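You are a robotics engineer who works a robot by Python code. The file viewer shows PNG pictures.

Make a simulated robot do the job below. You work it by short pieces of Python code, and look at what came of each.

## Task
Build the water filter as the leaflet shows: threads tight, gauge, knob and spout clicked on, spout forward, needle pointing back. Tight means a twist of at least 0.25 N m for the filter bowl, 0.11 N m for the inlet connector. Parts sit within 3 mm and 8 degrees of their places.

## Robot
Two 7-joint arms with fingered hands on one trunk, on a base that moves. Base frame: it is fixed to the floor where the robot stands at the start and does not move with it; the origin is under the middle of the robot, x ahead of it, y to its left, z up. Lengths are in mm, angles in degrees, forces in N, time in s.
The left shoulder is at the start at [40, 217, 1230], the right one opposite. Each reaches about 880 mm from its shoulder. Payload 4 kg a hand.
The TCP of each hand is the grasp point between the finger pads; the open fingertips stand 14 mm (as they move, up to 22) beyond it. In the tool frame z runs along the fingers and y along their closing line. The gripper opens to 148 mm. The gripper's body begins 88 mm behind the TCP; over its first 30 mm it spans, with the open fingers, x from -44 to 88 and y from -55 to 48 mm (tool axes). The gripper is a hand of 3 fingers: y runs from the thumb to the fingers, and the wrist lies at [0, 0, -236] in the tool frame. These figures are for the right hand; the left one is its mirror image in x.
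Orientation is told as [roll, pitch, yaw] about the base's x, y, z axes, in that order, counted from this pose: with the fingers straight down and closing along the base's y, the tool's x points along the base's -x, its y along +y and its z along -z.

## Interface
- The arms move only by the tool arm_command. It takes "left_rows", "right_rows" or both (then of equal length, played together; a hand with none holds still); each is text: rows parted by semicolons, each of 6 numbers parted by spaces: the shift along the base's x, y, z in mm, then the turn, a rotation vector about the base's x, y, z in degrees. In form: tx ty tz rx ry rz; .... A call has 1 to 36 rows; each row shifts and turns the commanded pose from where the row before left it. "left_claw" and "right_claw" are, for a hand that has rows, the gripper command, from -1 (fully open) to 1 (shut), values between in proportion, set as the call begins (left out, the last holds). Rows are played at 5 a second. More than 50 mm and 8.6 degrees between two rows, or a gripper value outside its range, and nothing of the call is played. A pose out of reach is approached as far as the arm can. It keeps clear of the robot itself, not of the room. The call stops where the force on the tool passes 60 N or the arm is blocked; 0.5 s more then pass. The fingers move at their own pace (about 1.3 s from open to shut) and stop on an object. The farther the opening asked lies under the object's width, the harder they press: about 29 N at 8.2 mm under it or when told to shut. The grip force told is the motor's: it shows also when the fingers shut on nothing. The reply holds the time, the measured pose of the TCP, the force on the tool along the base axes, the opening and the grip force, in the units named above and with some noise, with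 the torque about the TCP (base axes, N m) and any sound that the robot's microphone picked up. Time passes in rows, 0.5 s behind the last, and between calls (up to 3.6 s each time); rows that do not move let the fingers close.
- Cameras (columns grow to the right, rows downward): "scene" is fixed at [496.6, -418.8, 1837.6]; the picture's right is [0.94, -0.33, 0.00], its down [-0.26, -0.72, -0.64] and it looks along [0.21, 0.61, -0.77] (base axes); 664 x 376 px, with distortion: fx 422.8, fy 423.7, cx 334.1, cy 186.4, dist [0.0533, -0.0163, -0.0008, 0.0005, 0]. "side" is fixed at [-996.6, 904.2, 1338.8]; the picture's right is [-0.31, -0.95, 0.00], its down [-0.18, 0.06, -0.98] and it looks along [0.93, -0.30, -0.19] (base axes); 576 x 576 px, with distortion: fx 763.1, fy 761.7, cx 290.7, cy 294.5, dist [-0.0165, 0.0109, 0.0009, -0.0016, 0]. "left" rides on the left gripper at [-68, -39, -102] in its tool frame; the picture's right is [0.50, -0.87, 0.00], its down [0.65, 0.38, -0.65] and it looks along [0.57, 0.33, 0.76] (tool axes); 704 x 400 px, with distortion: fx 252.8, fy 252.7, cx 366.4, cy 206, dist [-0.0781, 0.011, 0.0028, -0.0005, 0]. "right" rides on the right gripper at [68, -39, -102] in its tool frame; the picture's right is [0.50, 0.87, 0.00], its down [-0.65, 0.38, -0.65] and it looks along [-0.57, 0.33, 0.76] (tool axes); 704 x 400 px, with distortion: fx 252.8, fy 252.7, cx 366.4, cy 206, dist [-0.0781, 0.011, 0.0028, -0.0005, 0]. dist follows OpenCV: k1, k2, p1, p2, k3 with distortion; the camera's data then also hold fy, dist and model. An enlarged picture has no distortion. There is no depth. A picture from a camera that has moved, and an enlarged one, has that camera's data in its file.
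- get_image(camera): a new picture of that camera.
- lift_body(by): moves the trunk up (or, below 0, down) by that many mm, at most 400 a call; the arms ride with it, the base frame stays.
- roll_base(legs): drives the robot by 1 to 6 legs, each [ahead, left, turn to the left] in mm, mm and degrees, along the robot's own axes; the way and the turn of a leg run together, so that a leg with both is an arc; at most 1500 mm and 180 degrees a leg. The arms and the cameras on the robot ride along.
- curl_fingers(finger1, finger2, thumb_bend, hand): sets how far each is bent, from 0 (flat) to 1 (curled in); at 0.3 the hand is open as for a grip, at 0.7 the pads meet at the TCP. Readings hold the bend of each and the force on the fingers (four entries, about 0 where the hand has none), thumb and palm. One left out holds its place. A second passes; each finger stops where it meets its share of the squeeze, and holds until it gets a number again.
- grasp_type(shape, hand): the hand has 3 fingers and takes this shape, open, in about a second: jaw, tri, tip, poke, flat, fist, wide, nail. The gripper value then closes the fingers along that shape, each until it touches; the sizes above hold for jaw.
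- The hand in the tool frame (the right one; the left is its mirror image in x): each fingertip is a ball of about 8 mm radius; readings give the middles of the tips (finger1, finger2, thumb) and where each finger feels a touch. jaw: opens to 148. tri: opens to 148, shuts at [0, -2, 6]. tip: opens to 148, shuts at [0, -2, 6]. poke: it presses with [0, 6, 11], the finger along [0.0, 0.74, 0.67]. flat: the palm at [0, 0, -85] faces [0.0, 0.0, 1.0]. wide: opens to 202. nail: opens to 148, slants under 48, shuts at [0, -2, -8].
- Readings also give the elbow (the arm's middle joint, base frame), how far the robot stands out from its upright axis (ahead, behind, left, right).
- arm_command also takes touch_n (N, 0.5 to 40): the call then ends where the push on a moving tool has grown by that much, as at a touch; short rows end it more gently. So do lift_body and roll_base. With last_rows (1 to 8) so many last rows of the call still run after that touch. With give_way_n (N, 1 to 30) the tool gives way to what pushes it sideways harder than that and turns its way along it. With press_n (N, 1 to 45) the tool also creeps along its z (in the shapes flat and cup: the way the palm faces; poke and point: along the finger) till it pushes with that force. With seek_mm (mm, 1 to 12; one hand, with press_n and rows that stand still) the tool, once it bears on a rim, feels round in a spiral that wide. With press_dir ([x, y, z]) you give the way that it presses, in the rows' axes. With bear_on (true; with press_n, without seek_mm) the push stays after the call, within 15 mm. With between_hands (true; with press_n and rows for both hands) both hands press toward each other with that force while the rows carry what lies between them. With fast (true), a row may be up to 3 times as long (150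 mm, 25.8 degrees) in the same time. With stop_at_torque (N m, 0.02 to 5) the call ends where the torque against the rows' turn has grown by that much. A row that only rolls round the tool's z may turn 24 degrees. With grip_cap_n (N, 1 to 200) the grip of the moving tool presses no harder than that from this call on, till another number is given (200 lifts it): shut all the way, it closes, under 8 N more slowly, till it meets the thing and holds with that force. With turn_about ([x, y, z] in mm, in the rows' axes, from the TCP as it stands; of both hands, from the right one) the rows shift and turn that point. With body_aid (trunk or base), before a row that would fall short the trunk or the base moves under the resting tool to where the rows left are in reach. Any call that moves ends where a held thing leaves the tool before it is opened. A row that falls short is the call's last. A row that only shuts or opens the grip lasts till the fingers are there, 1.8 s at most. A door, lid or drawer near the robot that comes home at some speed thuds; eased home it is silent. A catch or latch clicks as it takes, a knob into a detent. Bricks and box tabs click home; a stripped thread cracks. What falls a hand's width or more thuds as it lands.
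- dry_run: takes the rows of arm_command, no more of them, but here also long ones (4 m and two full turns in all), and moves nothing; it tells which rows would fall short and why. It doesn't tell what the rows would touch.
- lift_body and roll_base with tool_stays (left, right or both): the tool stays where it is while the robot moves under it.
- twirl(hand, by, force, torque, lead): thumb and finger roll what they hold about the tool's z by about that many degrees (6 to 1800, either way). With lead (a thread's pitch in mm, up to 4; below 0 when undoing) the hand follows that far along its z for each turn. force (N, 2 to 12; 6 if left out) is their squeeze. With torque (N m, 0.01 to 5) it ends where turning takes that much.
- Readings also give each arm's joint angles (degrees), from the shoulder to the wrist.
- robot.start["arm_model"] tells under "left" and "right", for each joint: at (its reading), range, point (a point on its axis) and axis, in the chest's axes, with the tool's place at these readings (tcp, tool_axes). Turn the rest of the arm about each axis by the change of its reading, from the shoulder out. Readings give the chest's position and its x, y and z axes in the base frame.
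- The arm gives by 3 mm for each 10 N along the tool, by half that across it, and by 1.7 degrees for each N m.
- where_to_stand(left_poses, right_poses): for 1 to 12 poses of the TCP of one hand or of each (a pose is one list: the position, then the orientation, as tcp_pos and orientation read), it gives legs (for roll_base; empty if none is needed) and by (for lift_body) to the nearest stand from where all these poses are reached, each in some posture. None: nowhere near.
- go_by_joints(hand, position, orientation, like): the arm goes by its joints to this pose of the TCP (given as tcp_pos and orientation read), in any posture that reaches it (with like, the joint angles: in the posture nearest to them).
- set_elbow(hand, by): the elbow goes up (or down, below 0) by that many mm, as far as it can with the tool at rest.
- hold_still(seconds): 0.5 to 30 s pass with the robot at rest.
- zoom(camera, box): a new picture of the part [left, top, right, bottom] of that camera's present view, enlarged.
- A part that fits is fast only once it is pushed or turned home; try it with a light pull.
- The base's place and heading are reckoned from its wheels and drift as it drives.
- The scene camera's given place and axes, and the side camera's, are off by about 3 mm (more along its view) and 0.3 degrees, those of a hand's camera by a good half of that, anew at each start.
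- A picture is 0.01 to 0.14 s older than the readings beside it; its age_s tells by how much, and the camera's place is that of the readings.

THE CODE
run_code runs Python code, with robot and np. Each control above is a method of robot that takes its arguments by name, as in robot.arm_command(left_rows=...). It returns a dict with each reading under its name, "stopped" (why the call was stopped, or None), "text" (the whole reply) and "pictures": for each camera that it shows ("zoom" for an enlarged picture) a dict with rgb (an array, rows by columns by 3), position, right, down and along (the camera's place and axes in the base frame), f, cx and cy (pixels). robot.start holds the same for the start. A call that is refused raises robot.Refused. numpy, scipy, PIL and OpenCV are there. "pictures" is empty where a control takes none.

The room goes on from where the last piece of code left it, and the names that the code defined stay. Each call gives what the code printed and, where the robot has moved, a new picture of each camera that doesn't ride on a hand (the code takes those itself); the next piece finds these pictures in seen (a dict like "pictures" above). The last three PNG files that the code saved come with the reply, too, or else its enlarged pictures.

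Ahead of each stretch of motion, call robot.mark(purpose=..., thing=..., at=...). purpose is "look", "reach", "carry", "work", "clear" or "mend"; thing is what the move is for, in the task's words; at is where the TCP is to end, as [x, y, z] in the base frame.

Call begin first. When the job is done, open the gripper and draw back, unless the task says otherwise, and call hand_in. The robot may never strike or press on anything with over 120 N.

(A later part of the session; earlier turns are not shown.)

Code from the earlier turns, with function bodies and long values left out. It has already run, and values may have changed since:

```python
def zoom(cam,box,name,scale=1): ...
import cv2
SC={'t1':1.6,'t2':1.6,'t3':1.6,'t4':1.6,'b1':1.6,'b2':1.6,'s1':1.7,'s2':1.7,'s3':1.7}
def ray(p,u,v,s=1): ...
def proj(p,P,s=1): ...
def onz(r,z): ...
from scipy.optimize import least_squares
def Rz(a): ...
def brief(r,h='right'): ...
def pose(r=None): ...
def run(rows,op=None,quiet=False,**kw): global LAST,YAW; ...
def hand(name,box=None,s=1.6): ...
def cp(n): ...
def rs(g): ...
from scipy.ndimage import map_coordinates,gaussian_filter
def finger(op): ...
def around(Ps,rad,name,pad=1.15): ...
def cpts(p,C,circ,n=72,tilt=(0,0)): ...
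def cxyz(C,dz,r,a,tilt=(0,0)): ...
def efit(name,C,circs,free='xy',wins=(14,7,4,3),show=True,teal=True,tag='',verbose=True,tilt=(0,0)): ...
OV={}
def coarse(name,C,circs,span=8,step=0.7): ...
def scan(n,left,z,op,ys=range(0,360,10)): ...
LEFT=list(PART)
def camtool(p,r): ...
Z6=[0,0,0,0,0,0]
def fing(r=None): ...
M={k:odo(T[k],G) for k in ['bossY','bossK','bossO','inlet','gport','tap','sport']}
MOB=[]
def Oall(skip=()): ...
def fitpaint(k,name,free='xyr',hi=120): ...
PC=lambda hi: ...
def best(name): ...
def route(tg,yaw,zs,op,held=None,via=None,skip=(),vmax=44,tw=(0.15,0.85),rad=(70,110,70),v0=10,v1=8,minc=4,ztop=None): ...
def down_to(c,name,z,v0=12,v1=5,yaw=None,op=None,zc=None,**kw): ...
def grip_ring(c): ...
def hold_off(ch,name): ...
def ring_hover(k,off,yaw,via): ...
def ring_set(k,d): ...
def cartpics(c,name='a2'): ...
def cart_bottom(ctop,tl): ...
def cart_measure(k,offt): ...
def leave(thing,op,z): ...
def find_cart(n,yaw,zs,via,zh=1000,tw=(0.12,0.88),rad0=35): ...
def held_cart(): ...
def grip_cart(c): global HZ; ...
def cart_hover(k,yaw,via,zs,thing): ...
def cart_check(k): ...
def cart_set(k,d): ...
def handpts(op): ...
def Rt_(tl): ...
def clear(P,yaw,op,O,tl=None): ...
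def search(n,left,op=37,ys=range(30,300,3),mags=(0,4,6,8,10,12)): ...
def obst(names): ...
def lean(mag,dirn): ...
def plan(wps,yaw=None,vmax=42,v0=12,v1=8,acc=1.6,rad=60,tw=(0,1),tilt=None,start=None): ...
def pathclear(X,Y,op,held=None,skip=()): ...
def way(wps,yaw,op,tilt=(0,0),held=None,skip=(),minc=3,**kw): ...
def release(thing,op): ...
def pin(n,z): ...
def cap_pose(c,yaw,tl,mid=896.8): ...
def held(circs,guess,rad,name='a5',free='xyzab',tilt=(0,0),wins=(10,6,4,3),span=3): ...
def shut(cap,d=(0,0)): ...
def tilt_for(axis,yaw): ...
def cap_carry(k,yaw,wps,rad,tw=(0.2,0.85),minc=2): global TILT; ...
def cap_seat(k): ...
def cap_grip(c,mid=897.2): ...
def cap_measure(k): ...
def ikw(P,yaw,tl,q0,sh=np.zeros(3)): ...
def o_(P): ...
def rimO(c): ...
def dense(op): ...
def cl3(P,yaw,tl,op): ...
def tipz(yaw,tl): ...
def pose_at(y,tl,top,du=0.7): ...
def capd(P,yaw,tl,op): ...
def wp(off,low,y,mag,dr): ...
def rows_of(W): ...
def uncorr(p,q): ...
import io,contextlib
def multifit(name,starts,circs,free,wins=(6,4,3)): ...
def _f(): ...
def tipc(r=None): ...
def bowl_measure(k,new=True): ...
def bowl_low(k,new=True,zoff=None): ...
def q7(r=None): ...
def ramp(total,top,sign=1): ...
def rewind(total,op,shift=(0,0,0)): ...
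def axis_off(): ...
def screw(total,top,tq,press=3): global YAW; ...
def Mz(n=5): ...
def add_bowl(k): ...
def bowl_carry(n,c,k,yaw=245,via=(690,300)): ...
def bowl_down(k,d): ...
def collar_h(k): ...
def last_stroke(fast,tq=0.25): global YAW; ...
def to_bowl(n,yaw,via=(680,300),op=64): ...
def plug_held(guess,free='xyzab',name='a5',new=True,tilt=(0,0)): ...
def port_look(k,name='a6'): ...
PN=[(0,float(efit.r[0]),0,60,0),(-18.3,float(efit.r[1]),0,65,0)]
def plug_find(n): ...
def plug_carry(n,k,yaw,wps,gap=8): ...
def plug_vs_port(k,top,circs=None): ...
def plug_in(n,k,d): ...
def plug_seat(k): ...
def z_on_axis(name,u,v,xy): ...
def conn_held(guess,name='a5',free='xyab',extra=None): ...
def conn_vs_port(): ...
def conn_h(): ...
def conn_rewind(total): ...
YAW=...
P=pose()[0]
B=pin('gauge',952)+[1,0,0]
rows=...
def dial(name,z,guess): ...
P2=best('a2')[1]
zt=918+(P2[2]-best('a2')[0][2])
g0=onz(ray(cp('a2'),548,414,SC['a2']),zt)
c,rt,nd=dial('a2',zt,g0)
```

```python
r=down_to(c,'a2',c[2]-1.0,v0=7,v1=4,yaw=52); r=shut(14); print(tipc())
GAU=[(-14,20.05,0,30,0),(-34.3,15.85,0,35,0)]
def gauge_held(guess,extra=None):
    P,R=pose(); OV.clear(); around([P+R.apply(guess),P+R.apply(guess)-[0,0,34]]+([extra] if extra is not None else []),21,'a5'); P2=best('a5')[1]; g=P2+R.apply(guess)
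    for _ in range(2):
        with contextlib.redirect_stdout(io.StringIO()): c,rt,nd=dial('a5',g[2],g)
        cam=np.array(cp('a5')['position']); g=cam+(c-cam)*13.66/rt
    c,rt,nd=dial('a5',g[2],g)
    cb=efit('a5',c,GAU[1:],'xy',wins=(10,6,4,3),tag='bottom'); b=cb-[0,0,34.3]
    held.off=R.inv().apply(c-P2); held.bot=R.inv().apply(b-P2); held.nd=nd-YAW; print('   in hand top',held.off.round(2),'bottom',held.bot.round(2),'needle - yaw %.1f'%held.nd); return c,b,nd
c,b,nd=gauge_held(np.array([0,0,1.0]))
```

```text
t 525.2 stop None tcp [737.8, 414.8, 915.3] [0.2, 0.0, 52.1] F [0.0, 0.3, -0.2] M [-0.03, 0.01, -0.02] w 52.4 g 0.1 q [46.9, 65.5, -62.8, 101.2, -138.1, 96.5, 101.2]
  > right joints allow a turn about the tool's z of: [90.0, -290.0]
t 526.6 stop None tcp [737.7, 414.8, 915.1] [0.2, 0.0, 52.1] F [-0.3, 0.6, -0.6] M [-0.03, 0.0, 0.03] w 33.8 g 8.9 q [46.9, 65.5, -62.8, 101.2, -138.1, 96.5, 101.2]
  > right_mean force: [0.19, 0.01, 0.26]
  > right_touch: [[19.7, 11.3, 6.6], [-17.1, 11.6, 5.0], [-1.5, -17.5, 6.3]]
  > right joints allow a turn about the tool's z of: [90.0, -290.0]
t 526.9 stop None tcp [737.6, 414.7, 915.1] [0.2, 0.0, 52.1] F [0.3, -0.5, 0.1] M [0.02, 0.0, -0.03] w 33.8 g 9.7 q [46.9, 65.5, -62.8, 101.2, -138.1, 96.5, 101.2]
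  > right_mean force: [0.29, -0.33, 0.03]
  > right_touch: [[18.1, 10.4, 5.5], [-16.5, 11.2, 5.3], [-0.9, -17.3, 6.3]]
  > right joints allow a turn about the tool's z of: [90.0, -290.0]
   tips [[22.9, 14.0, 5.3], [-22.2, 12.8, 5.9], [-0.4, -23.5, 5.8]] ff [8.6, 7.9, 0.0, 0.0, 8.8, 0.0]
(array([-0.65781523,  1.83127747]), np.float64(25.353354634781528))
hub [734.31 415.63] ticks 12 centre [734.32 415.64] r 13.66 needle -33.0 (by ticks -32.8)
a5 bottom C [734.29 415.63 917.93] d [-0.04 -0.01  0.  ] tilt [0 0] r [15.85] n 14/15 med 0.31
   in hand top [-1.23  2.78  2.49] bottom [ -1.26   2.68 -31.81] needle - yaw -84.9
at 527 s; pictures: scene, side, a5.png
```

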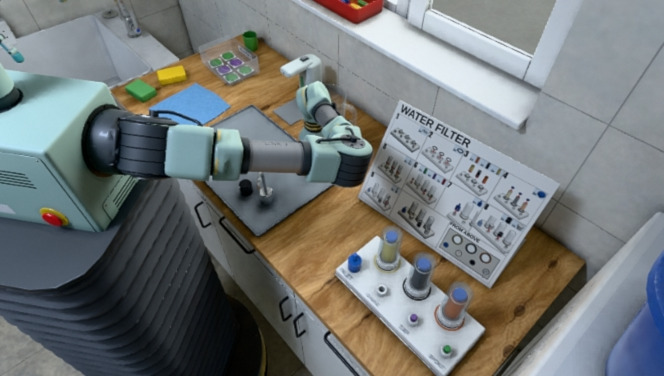

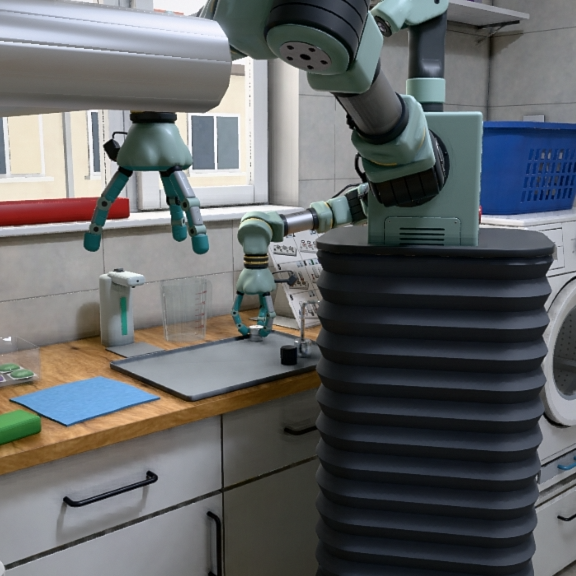

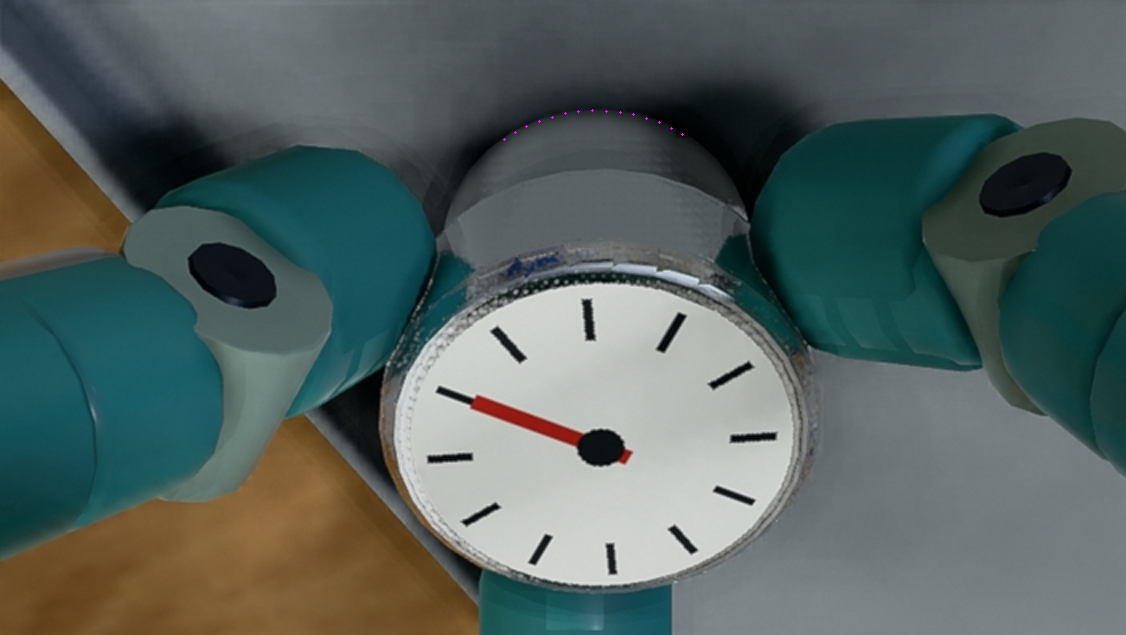

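```python
P=pose()[0]; yw=22.6-held.nd; o=Rz(yw)@held.bot; E=np.r_[M['gport'][:2]-o[:2],930.3+7-o[2]]
rows=way([[P[0],P[1],990],[700,200,1060],[705,30,1072],[E[0]-6,E[1],1068],E],yw,36,held=(21,32),skip=('gauge',),rad=40,v0=7,v1=6,tw=(0.15,0.7))
if rows is not None:
    robot.mark(purpose='carry',thing='gauge',at=[float(E[0]),float(E[1]),944.0])
    r=run(rows,op=0,grip_cap_n=24); LEFT.remove('gauge'); fing(); print(tipc())
    c,b,nd=gauge_held(held.off,extra=np.r_[M['gport'][:2],912])
    P2=best('a5')[1]; bt=PN[1:]; Cp=np.r_[M['gport'][:2],930.3+(P2[2]-pose()[0][2])/2]
    cq=efit('a5',coarse('a5',Cp,bt,3,0.3),bt,'xy',wins=(6,4,3),tag='gport'); d=cq-b; print(d)
```

```text
clear: hand (11.2, 'bowlK', 20) held (6.1, 'gport', 20) rows 21
t 531.7 stop None tcp [751.7, -25.7, 968.5] [0.3, 0.1, 107.3] F [0.6, -0.4, -1.5] M [-0.01, -0.01, 0.0] w 34.1 g 23.5 q [60.7, 123.5, -107.4, 104.6, -96.4, 53.5, 3.4]
  > right_touch: [[18.2, 11.2, 4.5], [-17.0, 12.0, 5.1], [-0.2, -17.6, 5.4]]
  > right joints allow a turn about the tool's z of: [170.0, -170.0]
   tips [[22.2, 14.1, 5.2], [-20.4, 13.4, 5.4], [-0.1, -21.2, 4.4]] ff [22.2, 20.6, 0.0, 0.1, 21.2, 0.0]
(array([-1.08078681,  2.74783156]), np.float64(23.976924201038436))
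hub [748.69 -29.35] ticks 12 centre [748.74 -29.32] r 13.66 needle 23.8 (by ticks 23.8)
a5 bottom C [749.14 -29.34 973.4 ] d [ 0.41 -0.01  0.  ] tilt [0 0] r [15.85] n 12/15 med 0.22
   in hand top [-1.2   3.07  2.9 ] bottom [ -1.27   2.51 -31.4 ] needle - yaw -83.5
a5 gport C [750.18 -29.56 931.29] d [ 0.08 -0.66  0.  ] tilt [0 0] r [11.52] n 14/27 med 0.82
[ 1.03737989 -0.22320958 -7.8117701 ]
at 532 s; pictures: scene, side, a5.png
```

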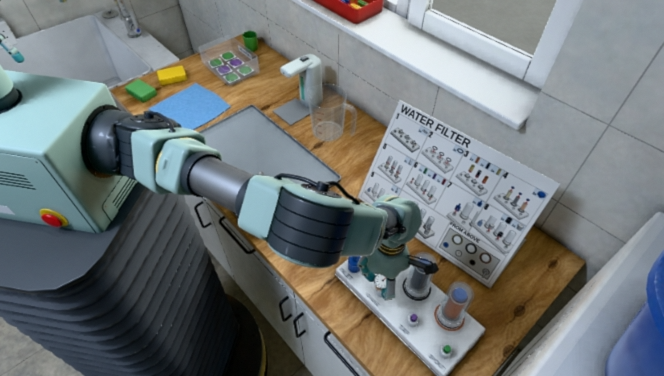

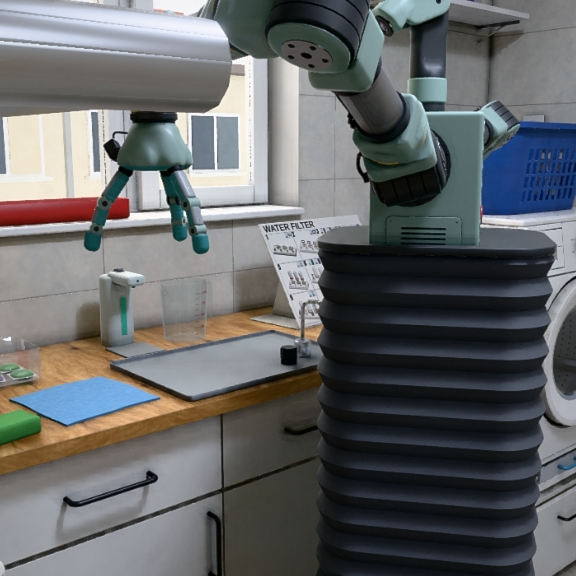

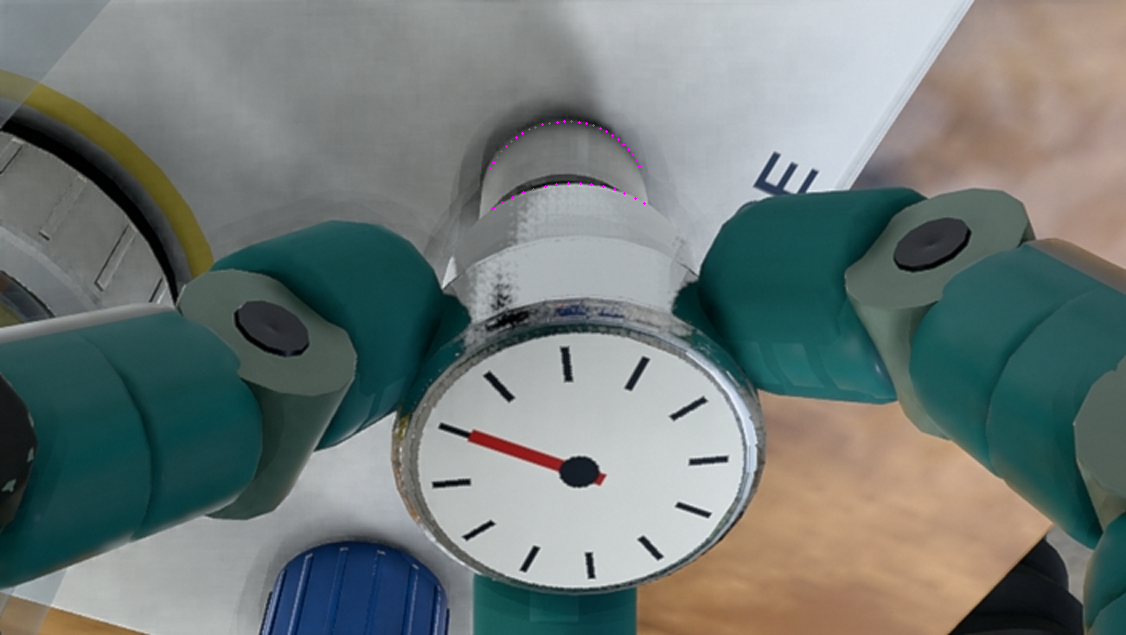

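```python
def rim_vs_port(k,b,rim,pr=(0,65)):
    """b: the held part's bottom centre in the frame of picture a5; rim: its bottom radius"""
    P2o=best('a5')[1]; OV.clear(); around([np.r_[M[k][:2],912],b+[0,0,3]],14,'a6'); P2=best('a6')[1]; b=b+P2-P2o; dz=(P2[2]-pose()[0][2])/2
    cb=efit('a6',b,[(0,rim,0,38,0)],'xy',wins=(10,6,4,3),tag='rim')
    bt=[(-18.3,11.52,pr[0],pr[1],-1)]; cq=efit('a6',coarse('a6',np.r_[b[:2],930.3+dz],bt,3,0.3),bt,'xy',wins=(8,5,3),tag=k); print('port - bottom',(cq-cb).round(2)); return cq-cb
d=rim_vs_port('gport',b,15.85)
```

```text
a6 rim C [749.06 -29.38 939.1 ] d [-0.08 -0.04  0.  ] tilt [0 0] r [15.85] n 13/15 med 0.28
a6 gport C [750.52 -29.49 931.29] d [ 0.18 -0.15  0.  ] tilt [0 0] r [11.52] n 27/27 med 0.26
port - bottom [ 1.46 -0.11 -7.81]
at 532 s; pictures: a6.png
```

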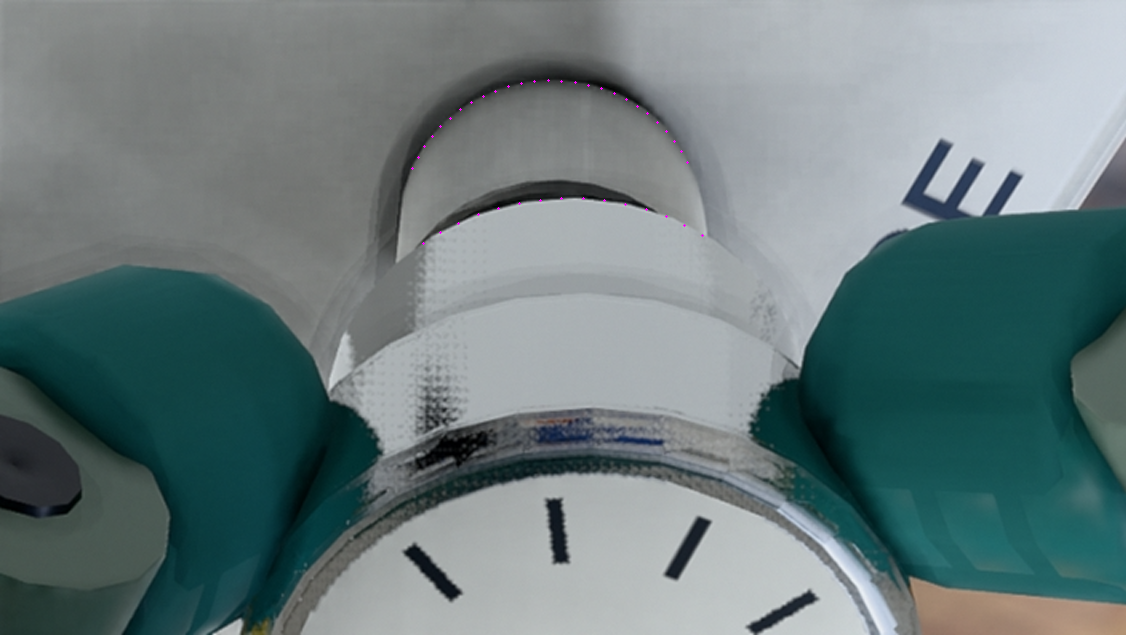

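```python
z0=pose()[0][2]
rows=[[d[0]*.6,d[1]*.6,-2,0,0,-0.6],[d[0]*.4,d[1]*.4,-2.5,0,0,-0.5],[0,0,-2.5,0,0,0],[0,0,-2.5,0,0,0]]+[[0,0,-3,0,0,0]]*3+[[0,0,-2,0,0,0]]*5
r=run(rows,touch_n=5); fing(); print('went',z0-pose()[0][2]); c,b,nd=gauge_held(held.off,extra=np.r_[M['gport'][:2],912]); print(c,b)
```

```text
t 534.8 stop None tcp [755.0, -26.3, 941.6] [0.0, -0.1, 106.2] F [-0.9, -0.2, 2.7] M [-0.08, 0.0, -0.03] w 34.1 g 24.0 q [63.1, 120.6, -112.8, 102.0, -95.9, 49.3, 5.7]
  > right_touch: [[19.3, 11.2, 4.2], [-17.3, 11.4, 5.2], [-0.4, -17.1, 4.4]]
  > right joints allow a turn about the tool's z of: [170.0, -170.0]
  > heard: snap
   tips [[22.2, 14.1, 5.2], [-20.4, 13.4, 5.4], [-0.1, -21.2, 4.4]] ff [23.7, 22.3, 0.0, 0.0, 20.0, 0.0]
went 26.899999999999977
hub [750.66 -26.73] ticks 12 centre [750.68 -26.72] r 13.66 needle 22.2 (by ticks 22.5)
a5 bottom C [750.97 -27.06 945.23] d [ 0.29 -0.34  0.  ] tilt [0 0] r [15.85] n 15/15 med 0.25
   in hand top [-0.56  3.14  3.11] bottom [ -1.03   2.96 -31.19] needle - yaw -83.7
[750.68165981 -26.71891209 945.22970098] [750.97191742 -27.05718537 910.92970098]
at 535 s; pictures: scene, side, a5.png
```

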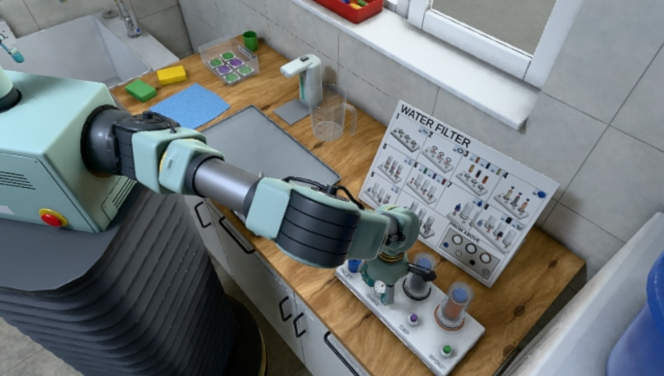

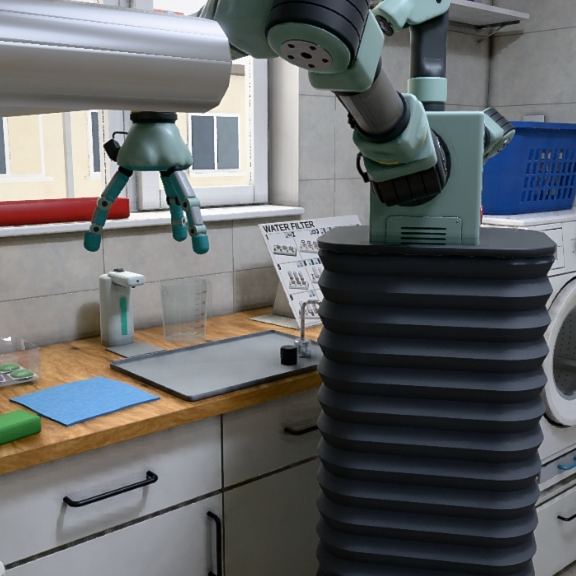

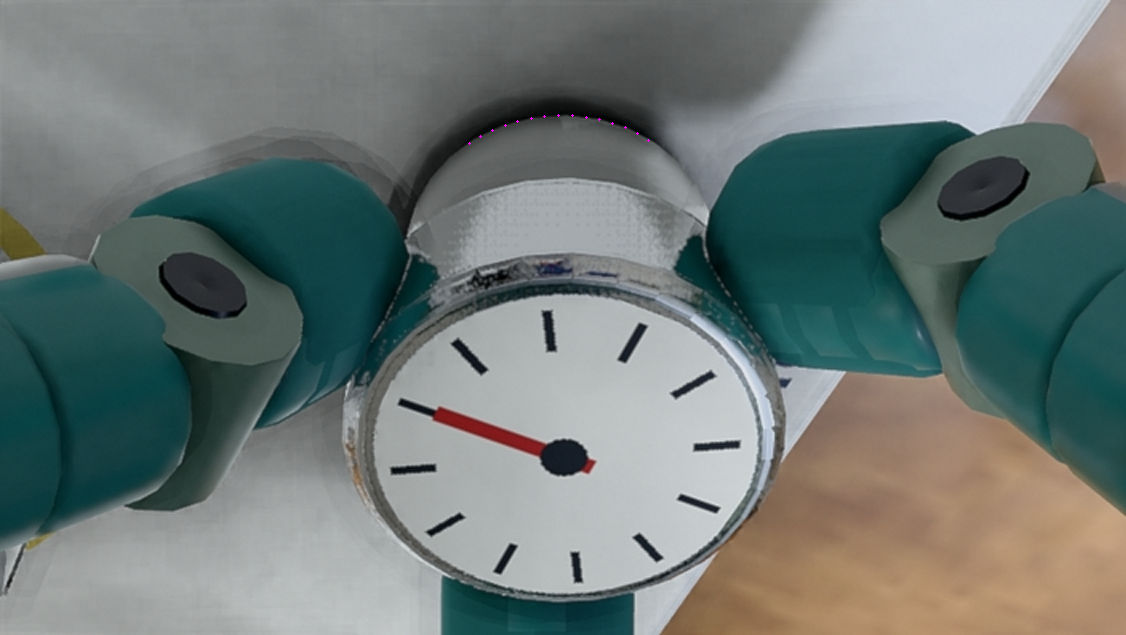

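```python
P=pose()[0]; robot.mark(purpose='work',thing='gauge',at=[float(P[0]),float(P[1]),float(P[2]+2)])
r=run([[0,0,0.8,0,0,0]]*3+[Z6,Z6],touch_n=7); c2,b,nd=gauge_held(held.off); print(c2,pose()[0])
```

```text
t 535.9 stop None tcp [755.0, -26.4, 941.8] [0.1, -0.1, 106.2] F [-1.4, 1.1, -2.2] M [-0.08, 0.02, -0.02] w 34.1 g 24.1 q [62.9, 120.6, -112.6, 102.1, -95.9, 49.5, 5.7]
  > right_mean force: [-0.79, 0.58, -1.87]
  > right_touch: [[19.0, 12.4, 4.1], [-17.8, 12.8, 5.7], [0.2, -17.0, 5.0]]
  > right joints allow a turn about the tool's z of: [170.0, -170.0]
hub [750.66 -26.72] ticks 12 centre [750.68 -26.71] r 13.66 needle 22.2 (by ticks 22.4)
a5 bottom C [750.98 -27.03 945.2 ] d [ 0.3  -0.32  0.  ] tilt [0 0] r [15.85] n 15/15 med 0.28
   in hand top [-0.6   3.18  2.81] bottom [ -1.05   2.93 -31.49] needle - yaw -83.8
[750.68486031 -26.70787179 945.20245523] [755.  -26.4 941.8]
at 536 s; pictures: scene, side, a5.png
```

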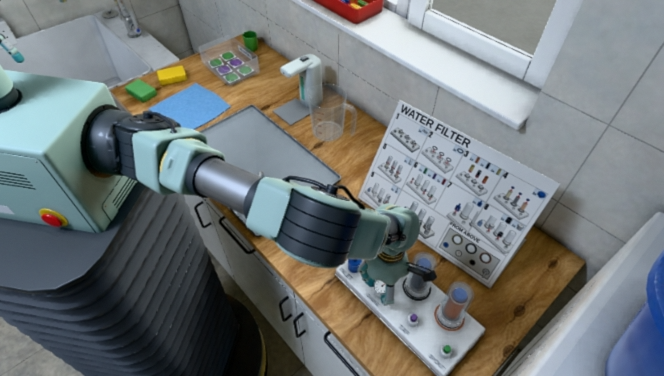

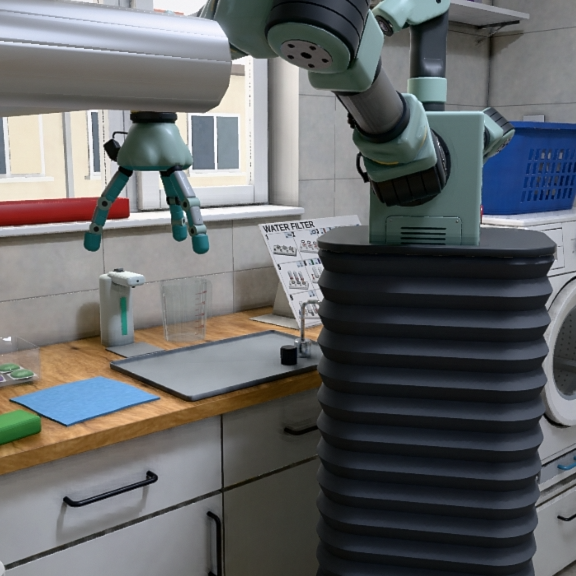

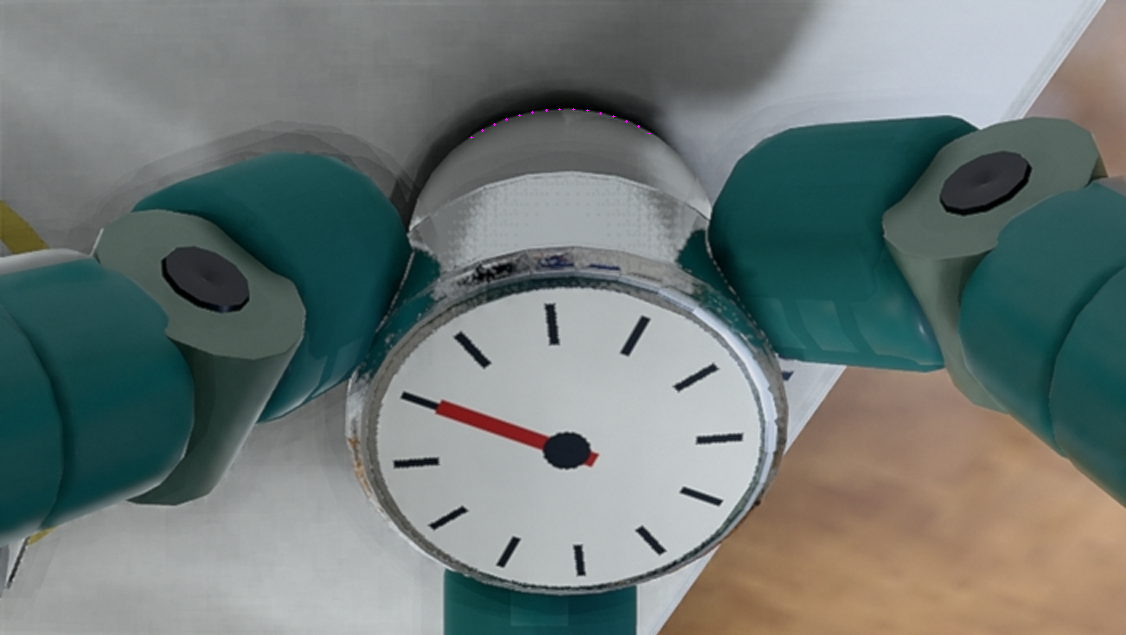

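```python
release('gauge',48); M['gport'][:2]=[750.8,-28.0]; MOB.append((*M['gport'][:2],20,946,'gaugeM'))
O=Oall(('knob',)); print(' '.join('%d:%.0f%s'%(y,*[(a,b[-4:]) for a,b in [clear(pin('knob',917),y,50,O,(0,0))]][0]) for y in list(range(105,145,5))+list(range(195,255,5))))
P=pose()[0]; B=pin('knob',955)+[1,0,0]
rows=way([[P[0],P[1],1000],[P[0]-25,P[1],1072],[690,120,1075],[610,330,1075],[B[0],B[1],1070],B],212,48,rad=35,v0=8,tw=(0.16,0.8),skip=('gaugeM',),minc=6)
zoom('side',[270,290,325,372],'b1',1.4); zoom('scene',[228,165,284,208],'b2',1.5)
```

```text
> right_mean force: [-0.58, 0.33, -0.42]
  > right joints allow a turn about the tool's z of: [170.0, -170.0]
105:1tube 110:4tube 115:7tube 120:10tube 125:15tube 130:11pout 135:8pout 140:5pout 195:10pout 200:13pout 205:17pout 210:16tube 215:14tube 220:14tube 225:14tube 230:14tube 235:15tube 240:17tube 245:15pout 250:11pout
clear: hand (6.2, 'bowlK', 2) held (999, '', 0) rows 30
at 537 s; pictures: scene, side, b1.png, b2.png
```

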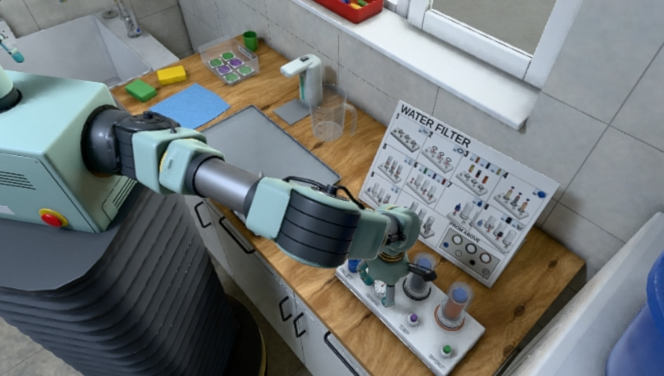

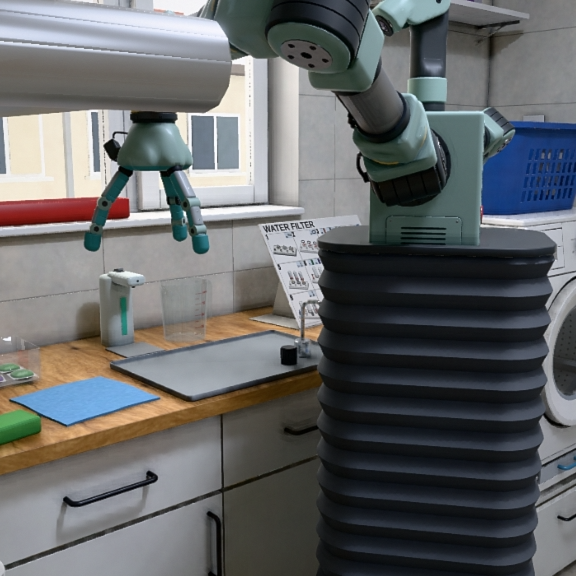

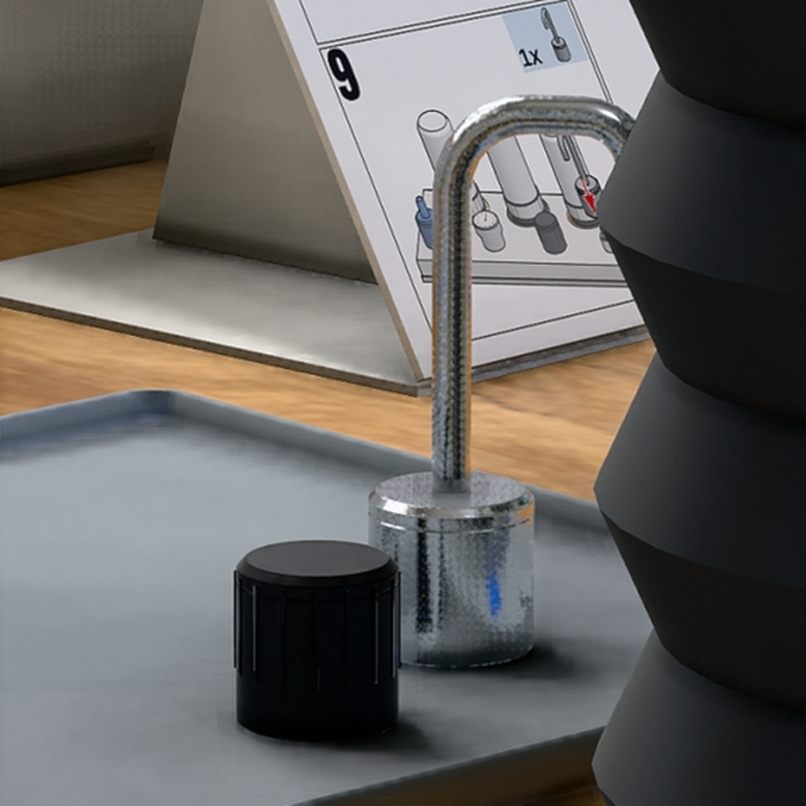

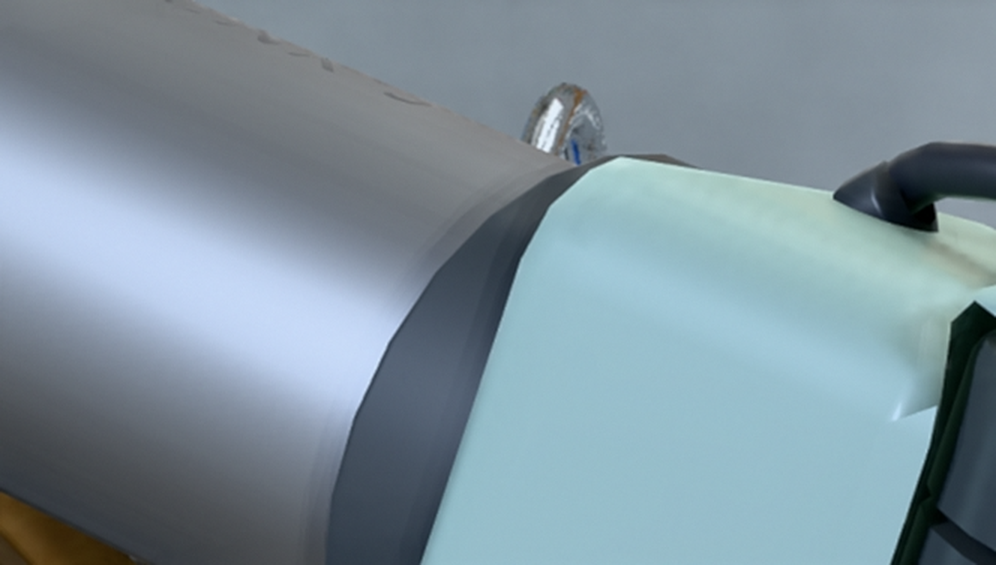

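```python
rows=way([[P[0],P[1],1000],[P[0]-25,P[1],1072],[690,120,1075],[610,330,1075],[B[0],B[1],1070],B],126,48,rad=35,v0=8,tw=(0.2,0.7),skip=('gaugeM',),minc=5)
if rows is not None:
    robot.mark(purpose='reach',thing='knob',at=[float(B[0]),float(B[1]),918.0])
    r=run(rows); OV.clear(); around([pin('knob',920),pin('knob',884)],21,'a2'); print(best('a2')); hand('a1')
```

```text
clear: hand (6.2, 'bowlK', 1) held (999, '', 0) rows 22
right hand would fall short: row 16 (row 16: joint 4 at its end (1 is at the shoulder); short by 22.0 mm and 0.0 degrees; another posture of the arm reaches the last pose; with body_aid the robot looks for a place from which the rows are in reach)
right fingertips at the last pose, as now bent (base frame): [[523.0, 374.0, 949.0], [491.0, 419.0, 949.0], [545.0, 424.0, 949.0]]
at 537 s; pictures: scene, side
```

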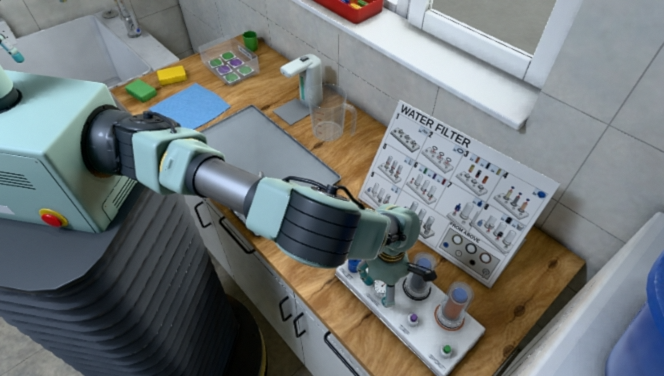

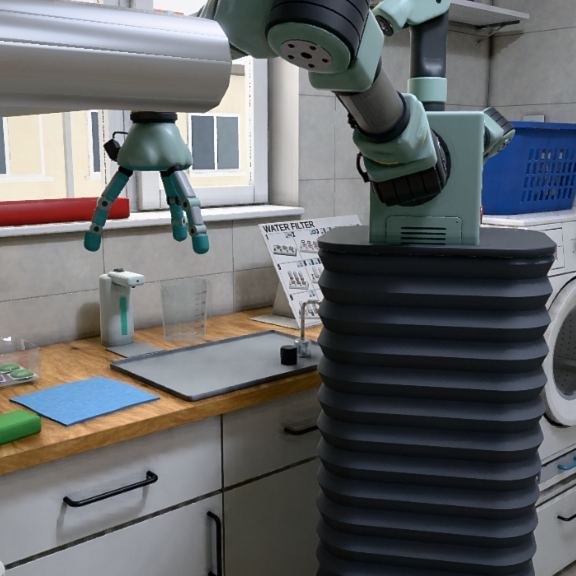

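```python
P=pose()[0]
rows=way([[P[0],P[1],1000],[P[0]-25,P[1],1072],[700,130,1075],[665,320,1075]],120,48,rad=35,v0=8,v1=14,tw=(0.35,1.0),skip=('gaugeM',),minc=5)
if rows is not None:
    robot.mark(purpose='reach',thing='knob',at=[float(B[0]),float(B[1]),918.0])
    r=run(rows)
    r=robot.roll_base(legs=[[-72,-96,0]],tool_stays='right'); LAST=r; brief(r); print([ln for ln in r['text'].split('\n') if ln.startswith(('robot x','trunk','chest pos'))], r['stopped'])
    rows=way([[570,410,1072],[B[0],B[1],1055],B],126,48,rad=35,v0=12,tw=(0,0.5),minc=8)
    if rows is not None:
        r=run(rows); OV.clear(); around([pin('knob',920),pin('knob',884)],21,'a2'); print(best('a2')); hand('a1')
```

```text
clear: hand (6.2, 'bowlK', 1) held (999, '', 0) rows 15
t 541.1 stop None tcp [664.9, 322.0, 1076.1] [0.1, 0.0, 119.8] F [-0.8, 0.8, -0.8] M [0.01, -0.01, -0.02] w 49.0 g 0.1 q [38.6, 84.1, -36.8, 133.3, -130.7, 116.1, 37.8]
  > right joints allow a turn about the tool's z of: [160.0, -210.0]
t 544.3 stop None tcp [664.6, 321.8, 1075.8] [0.1, 0.0, 119.7] F [0.4, -0.1, -1.4] M [0.0, -0.01, 0.01] w 49.0 g 0.1 q [58.4, 59.8, -50.8, 127.7, -148.4, 138.3, 38.6]
['trunk travel left (down, up): [-491.0, 15.0]', 'robot x, y, heading: [213.2, 151.0, 59.5]', 'chest position: [211.9, 151.8, 1319.3]'] None
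clear: hand (16.6, 'spouttube', 8) held (999, '', 0) rows 11
t 547.4 stop None tcp [519.8, 404.3, 954.2] [-0.1, 0.0, 125.9] F [-0.5, 0.0, -0.2] M [0.02, 0.0, 0.01] w 49.0 g 0.0 q [63.0, 36.5, -82.4, 123.2, -151.6, 115.6, 69.5]
  > right joints allow a turn about the tool's z of: [110.0, -280.0]
(array([519.5806991 , 405.08593379, 954.36639254]), array([519.36139821, 405.87186758, 954.53278507]))
at 547 s; pictures: scene, side, a2.png, a1.png
```

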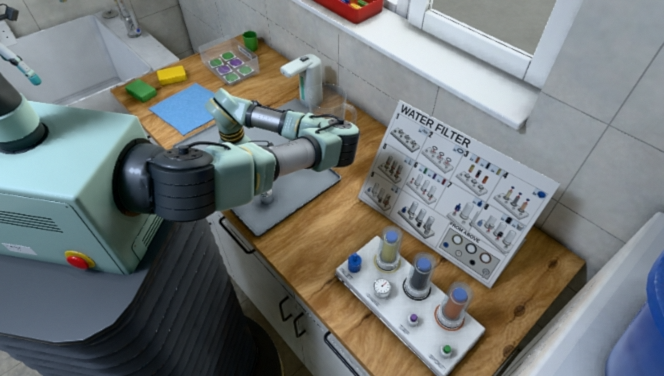

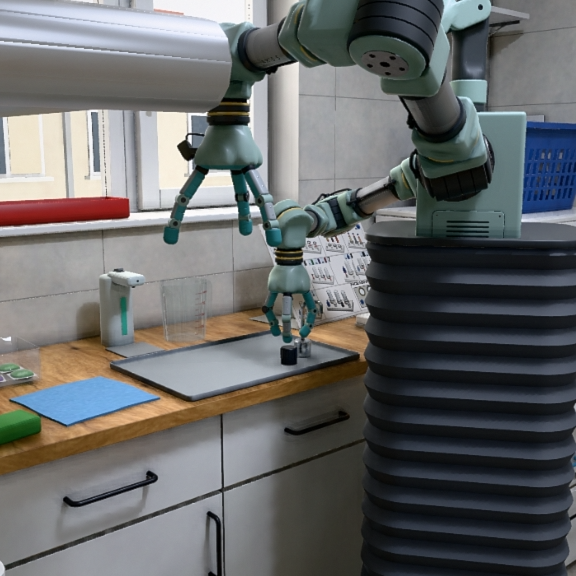

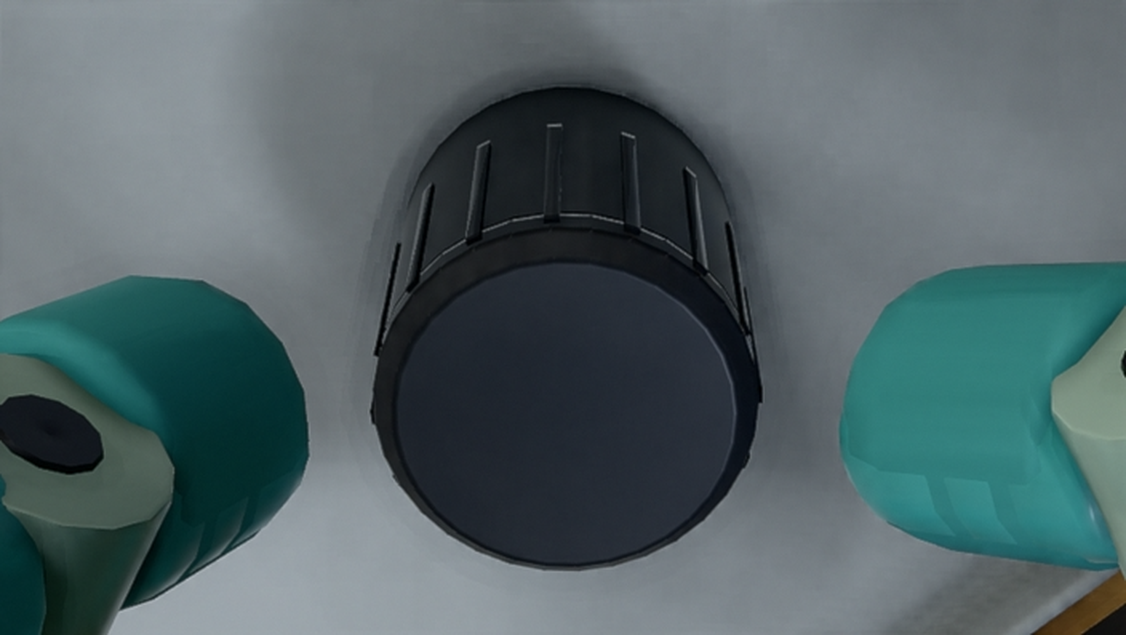

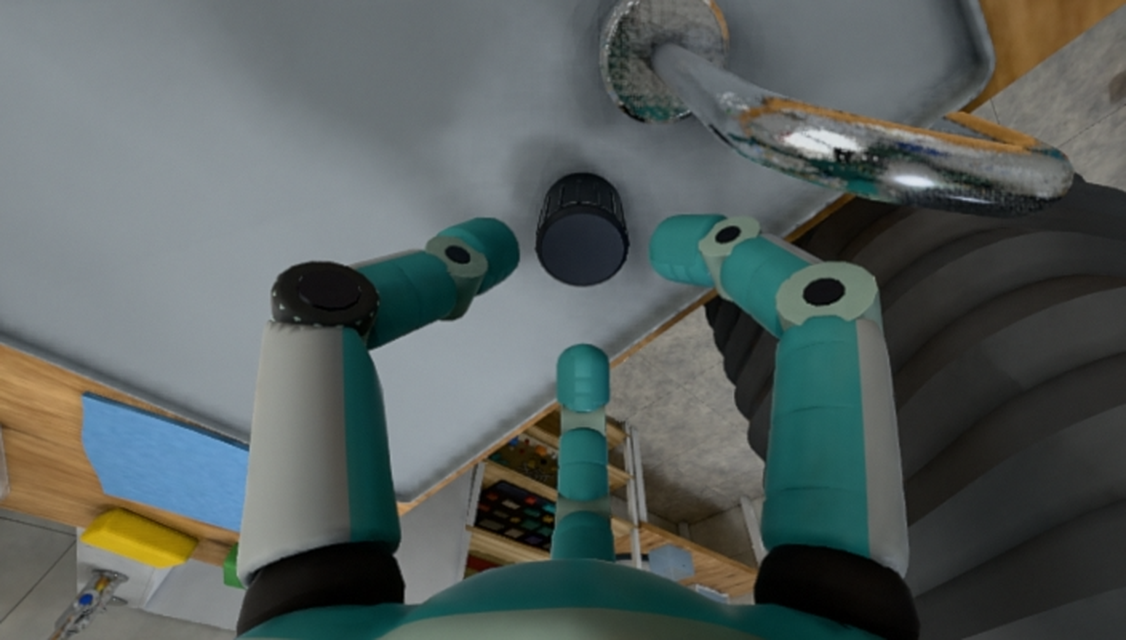

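```python
hand('sp1'); OV.clear(); P2=best('a2')[1]; zt=920.4+(P2[2]-best('a2')[0][2])
TP=[(0,16,0,150,0)]; c=efit('a2',coarse('a2',np.r_[pin('knob',920)[:2],zt],TP,5,0.4),TP,'xyr',wins=(6,4,3),tag='top'); r_top=float(efit.r[0])
efit('a2',c,[(-2.2,18.2,100,180,1)],'r',wins=(8,5,3),tag='outer'); r_out=float(efit.r[0])
efit('a2',c,[(-36.7,18.1,0,50,1)],'r',wins=(10,5,3),tag='bottom'); r_bot=float(efit.r[0])
print(clear(np.r_[c[:2],918.5],126,48,Oall(('knob',)),(0,0)))
```

```text
a2 top C [519.55 405.9  920.57] d [-0.05 -0.03  0.  ] tilt [0 0] r [16.1] n 33/61 med 0.57
a2 outer C [519.55 405.9  920.57] d [0. 0. 0.] tilt [0 0] r [17.43] n 26/33 med 0.59
a2 bottom C [519.55 405.9  920.57] d [0. 0. 0.] tilt [0 0] r [18.2] n 21/21 med 0.46
(np.float64(15.88338450935148), 'spout')
at 547 s; pictures: sp1.png, a2.png
```

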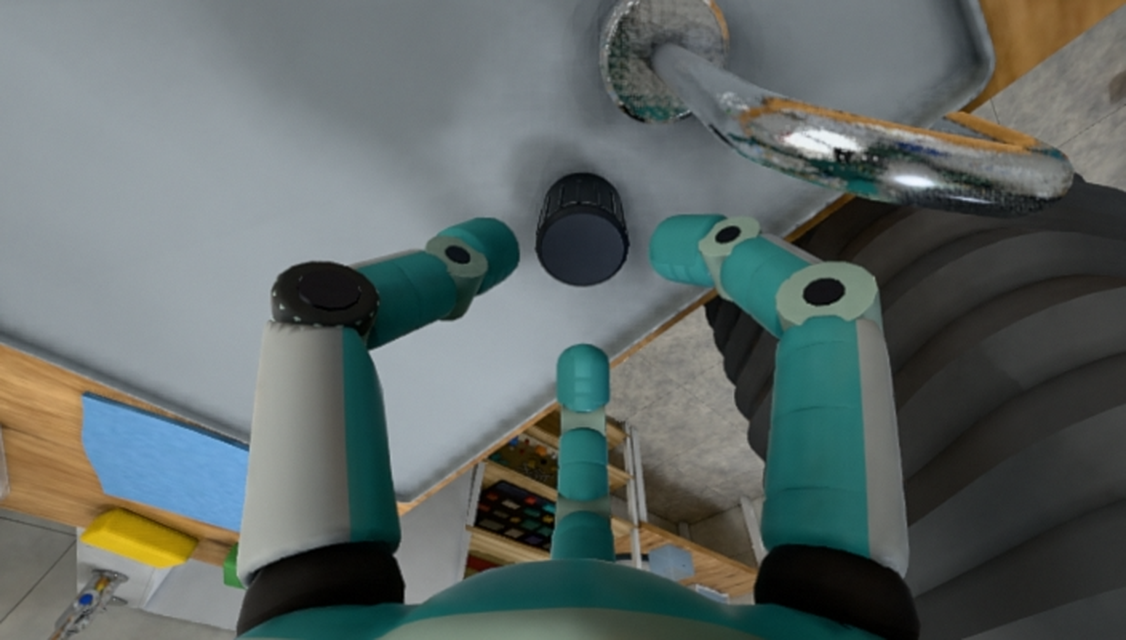

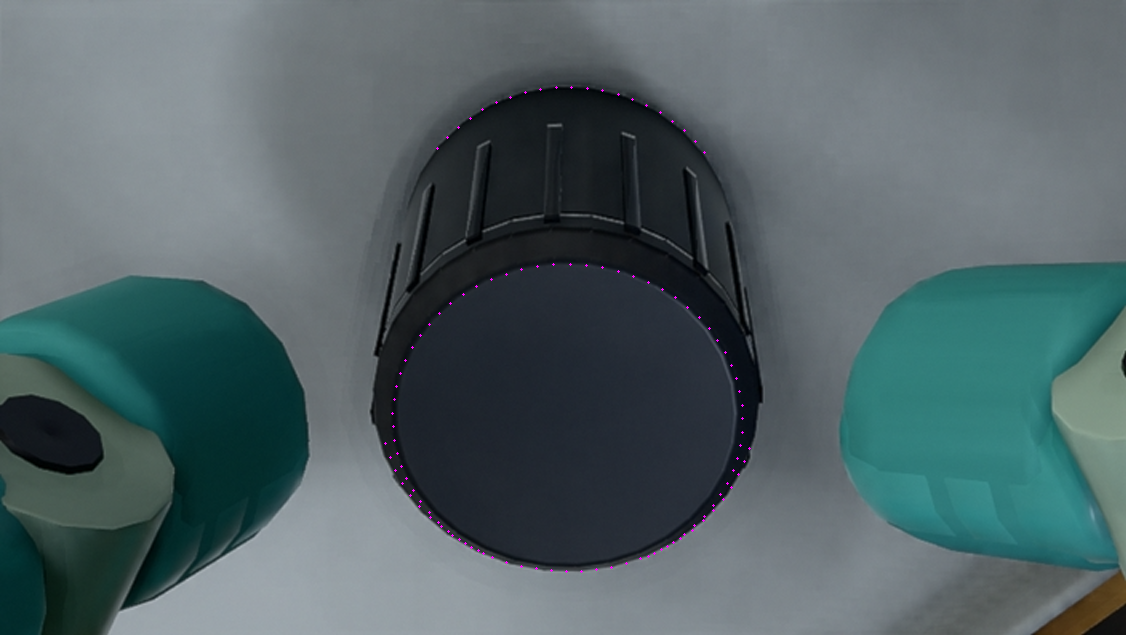

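```python
c=c+np.r_[0.25*np.array([np.cos(np.radians(336)),np.sin(np.radians(336))]),0]
r=down_to(c,'a2',c[2]-1.5,v0=7,v1=4); r=shut(14); print(tipc())
KNOB=[(0,15.9,0,100,0),(-2.2,17.75,105,180,0),(-36.7,18.05,0,35,0)]
P=pose()[0]; OV.clear(); around([P,P-[0,0,36]],20,'a5'); P2=best('a5')[1]; zt=920.4+(P2[2]-P[2])/2
ch=efit('a5',coarse('a5',np.r_[P2[:2],zt],KNOB,4,0.4),KNOB,'xy',wins=(8,5,3),tag='knob',teal=False); R=pose()[1]; held.off=R.inv().apply(ch-P2); held.bot=held.off-[0,0,36.7]; print(held.off)
hand('sp2')
```

```text
t 548.9 stop None tcp [520.8, 403.7, 921.0] [-0.1, 0.0, 126.0] F [-0.2, -0.4, -0.2] M [0.0, 0.02, 0.0] w 49.0 g 0.1 q [59.1, 36.4, -83.7, 120.2, -154.1, 111.6, 69.1]
  > right joints allow a turn about the tool's z of: [110.0, -290.0]
t 550.2 stop None tcp [521.1, 403.7, 921.0] [-0.1, 0.0, 125.9] F [-0.1, -0.2, -0.2] M [0.03, -0.02, -0.02] w 33.2 g 9.7 q [59.1, 36.4, -83.7, 120.2, -154.1, 111.6, 69.1]
  > right_mean force: [-0.01, 0.02, -0.04]
  > right_touch: [[15.5, 8.1, 3.8], [-15.6, 9.5, 4.9], [0.3, -18.1, 5.1]]
  > right joints allow a turn about the tool's z of: [110.0, -290.0]
t 550.5 stop None tcp [521.0, 403.7, 921.0] [-0.1, 0.0, 125.9] F [-0.3, 1.0, -0.1] M [0.03, -0.01, -0.01] w 33.2 g 10.1 q [59.1, 36.4, -83.7, 120.2, -154.1, 111.6, 69.1]
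  > right_mean force: [-0.01, 0.04, 0.34]
  > right_touch: [[14.7, 7.9, 4.3], [-15.3, 9.0, 5.4], [-0.5, -18.4, 4.8]]
  > right joints allow a turn about the tool's z of: [110.0, -290.0]
   tips [[18.9, 11.2, 4.7], [-20.0, 11.6, 5.4], [-0.1, -23.6, 4.4]] ff [8.1, 8.6, 0.0, 0.1, 8.1, 0.0]
(array([ 0.67441748, -0.69959965]), np.float64(22.907603355179244))
a5 knob C [519.85 405.62 920.32] d [0.69 0.15 0.  ] tilt [0 0] r [15.9  17.75 18.05] n 40/87 med 0.51
[ 1.44555703  1.06576537 -0.51453321]
at 551 s; pictures: scene, side, a5.png, sp2.png
```

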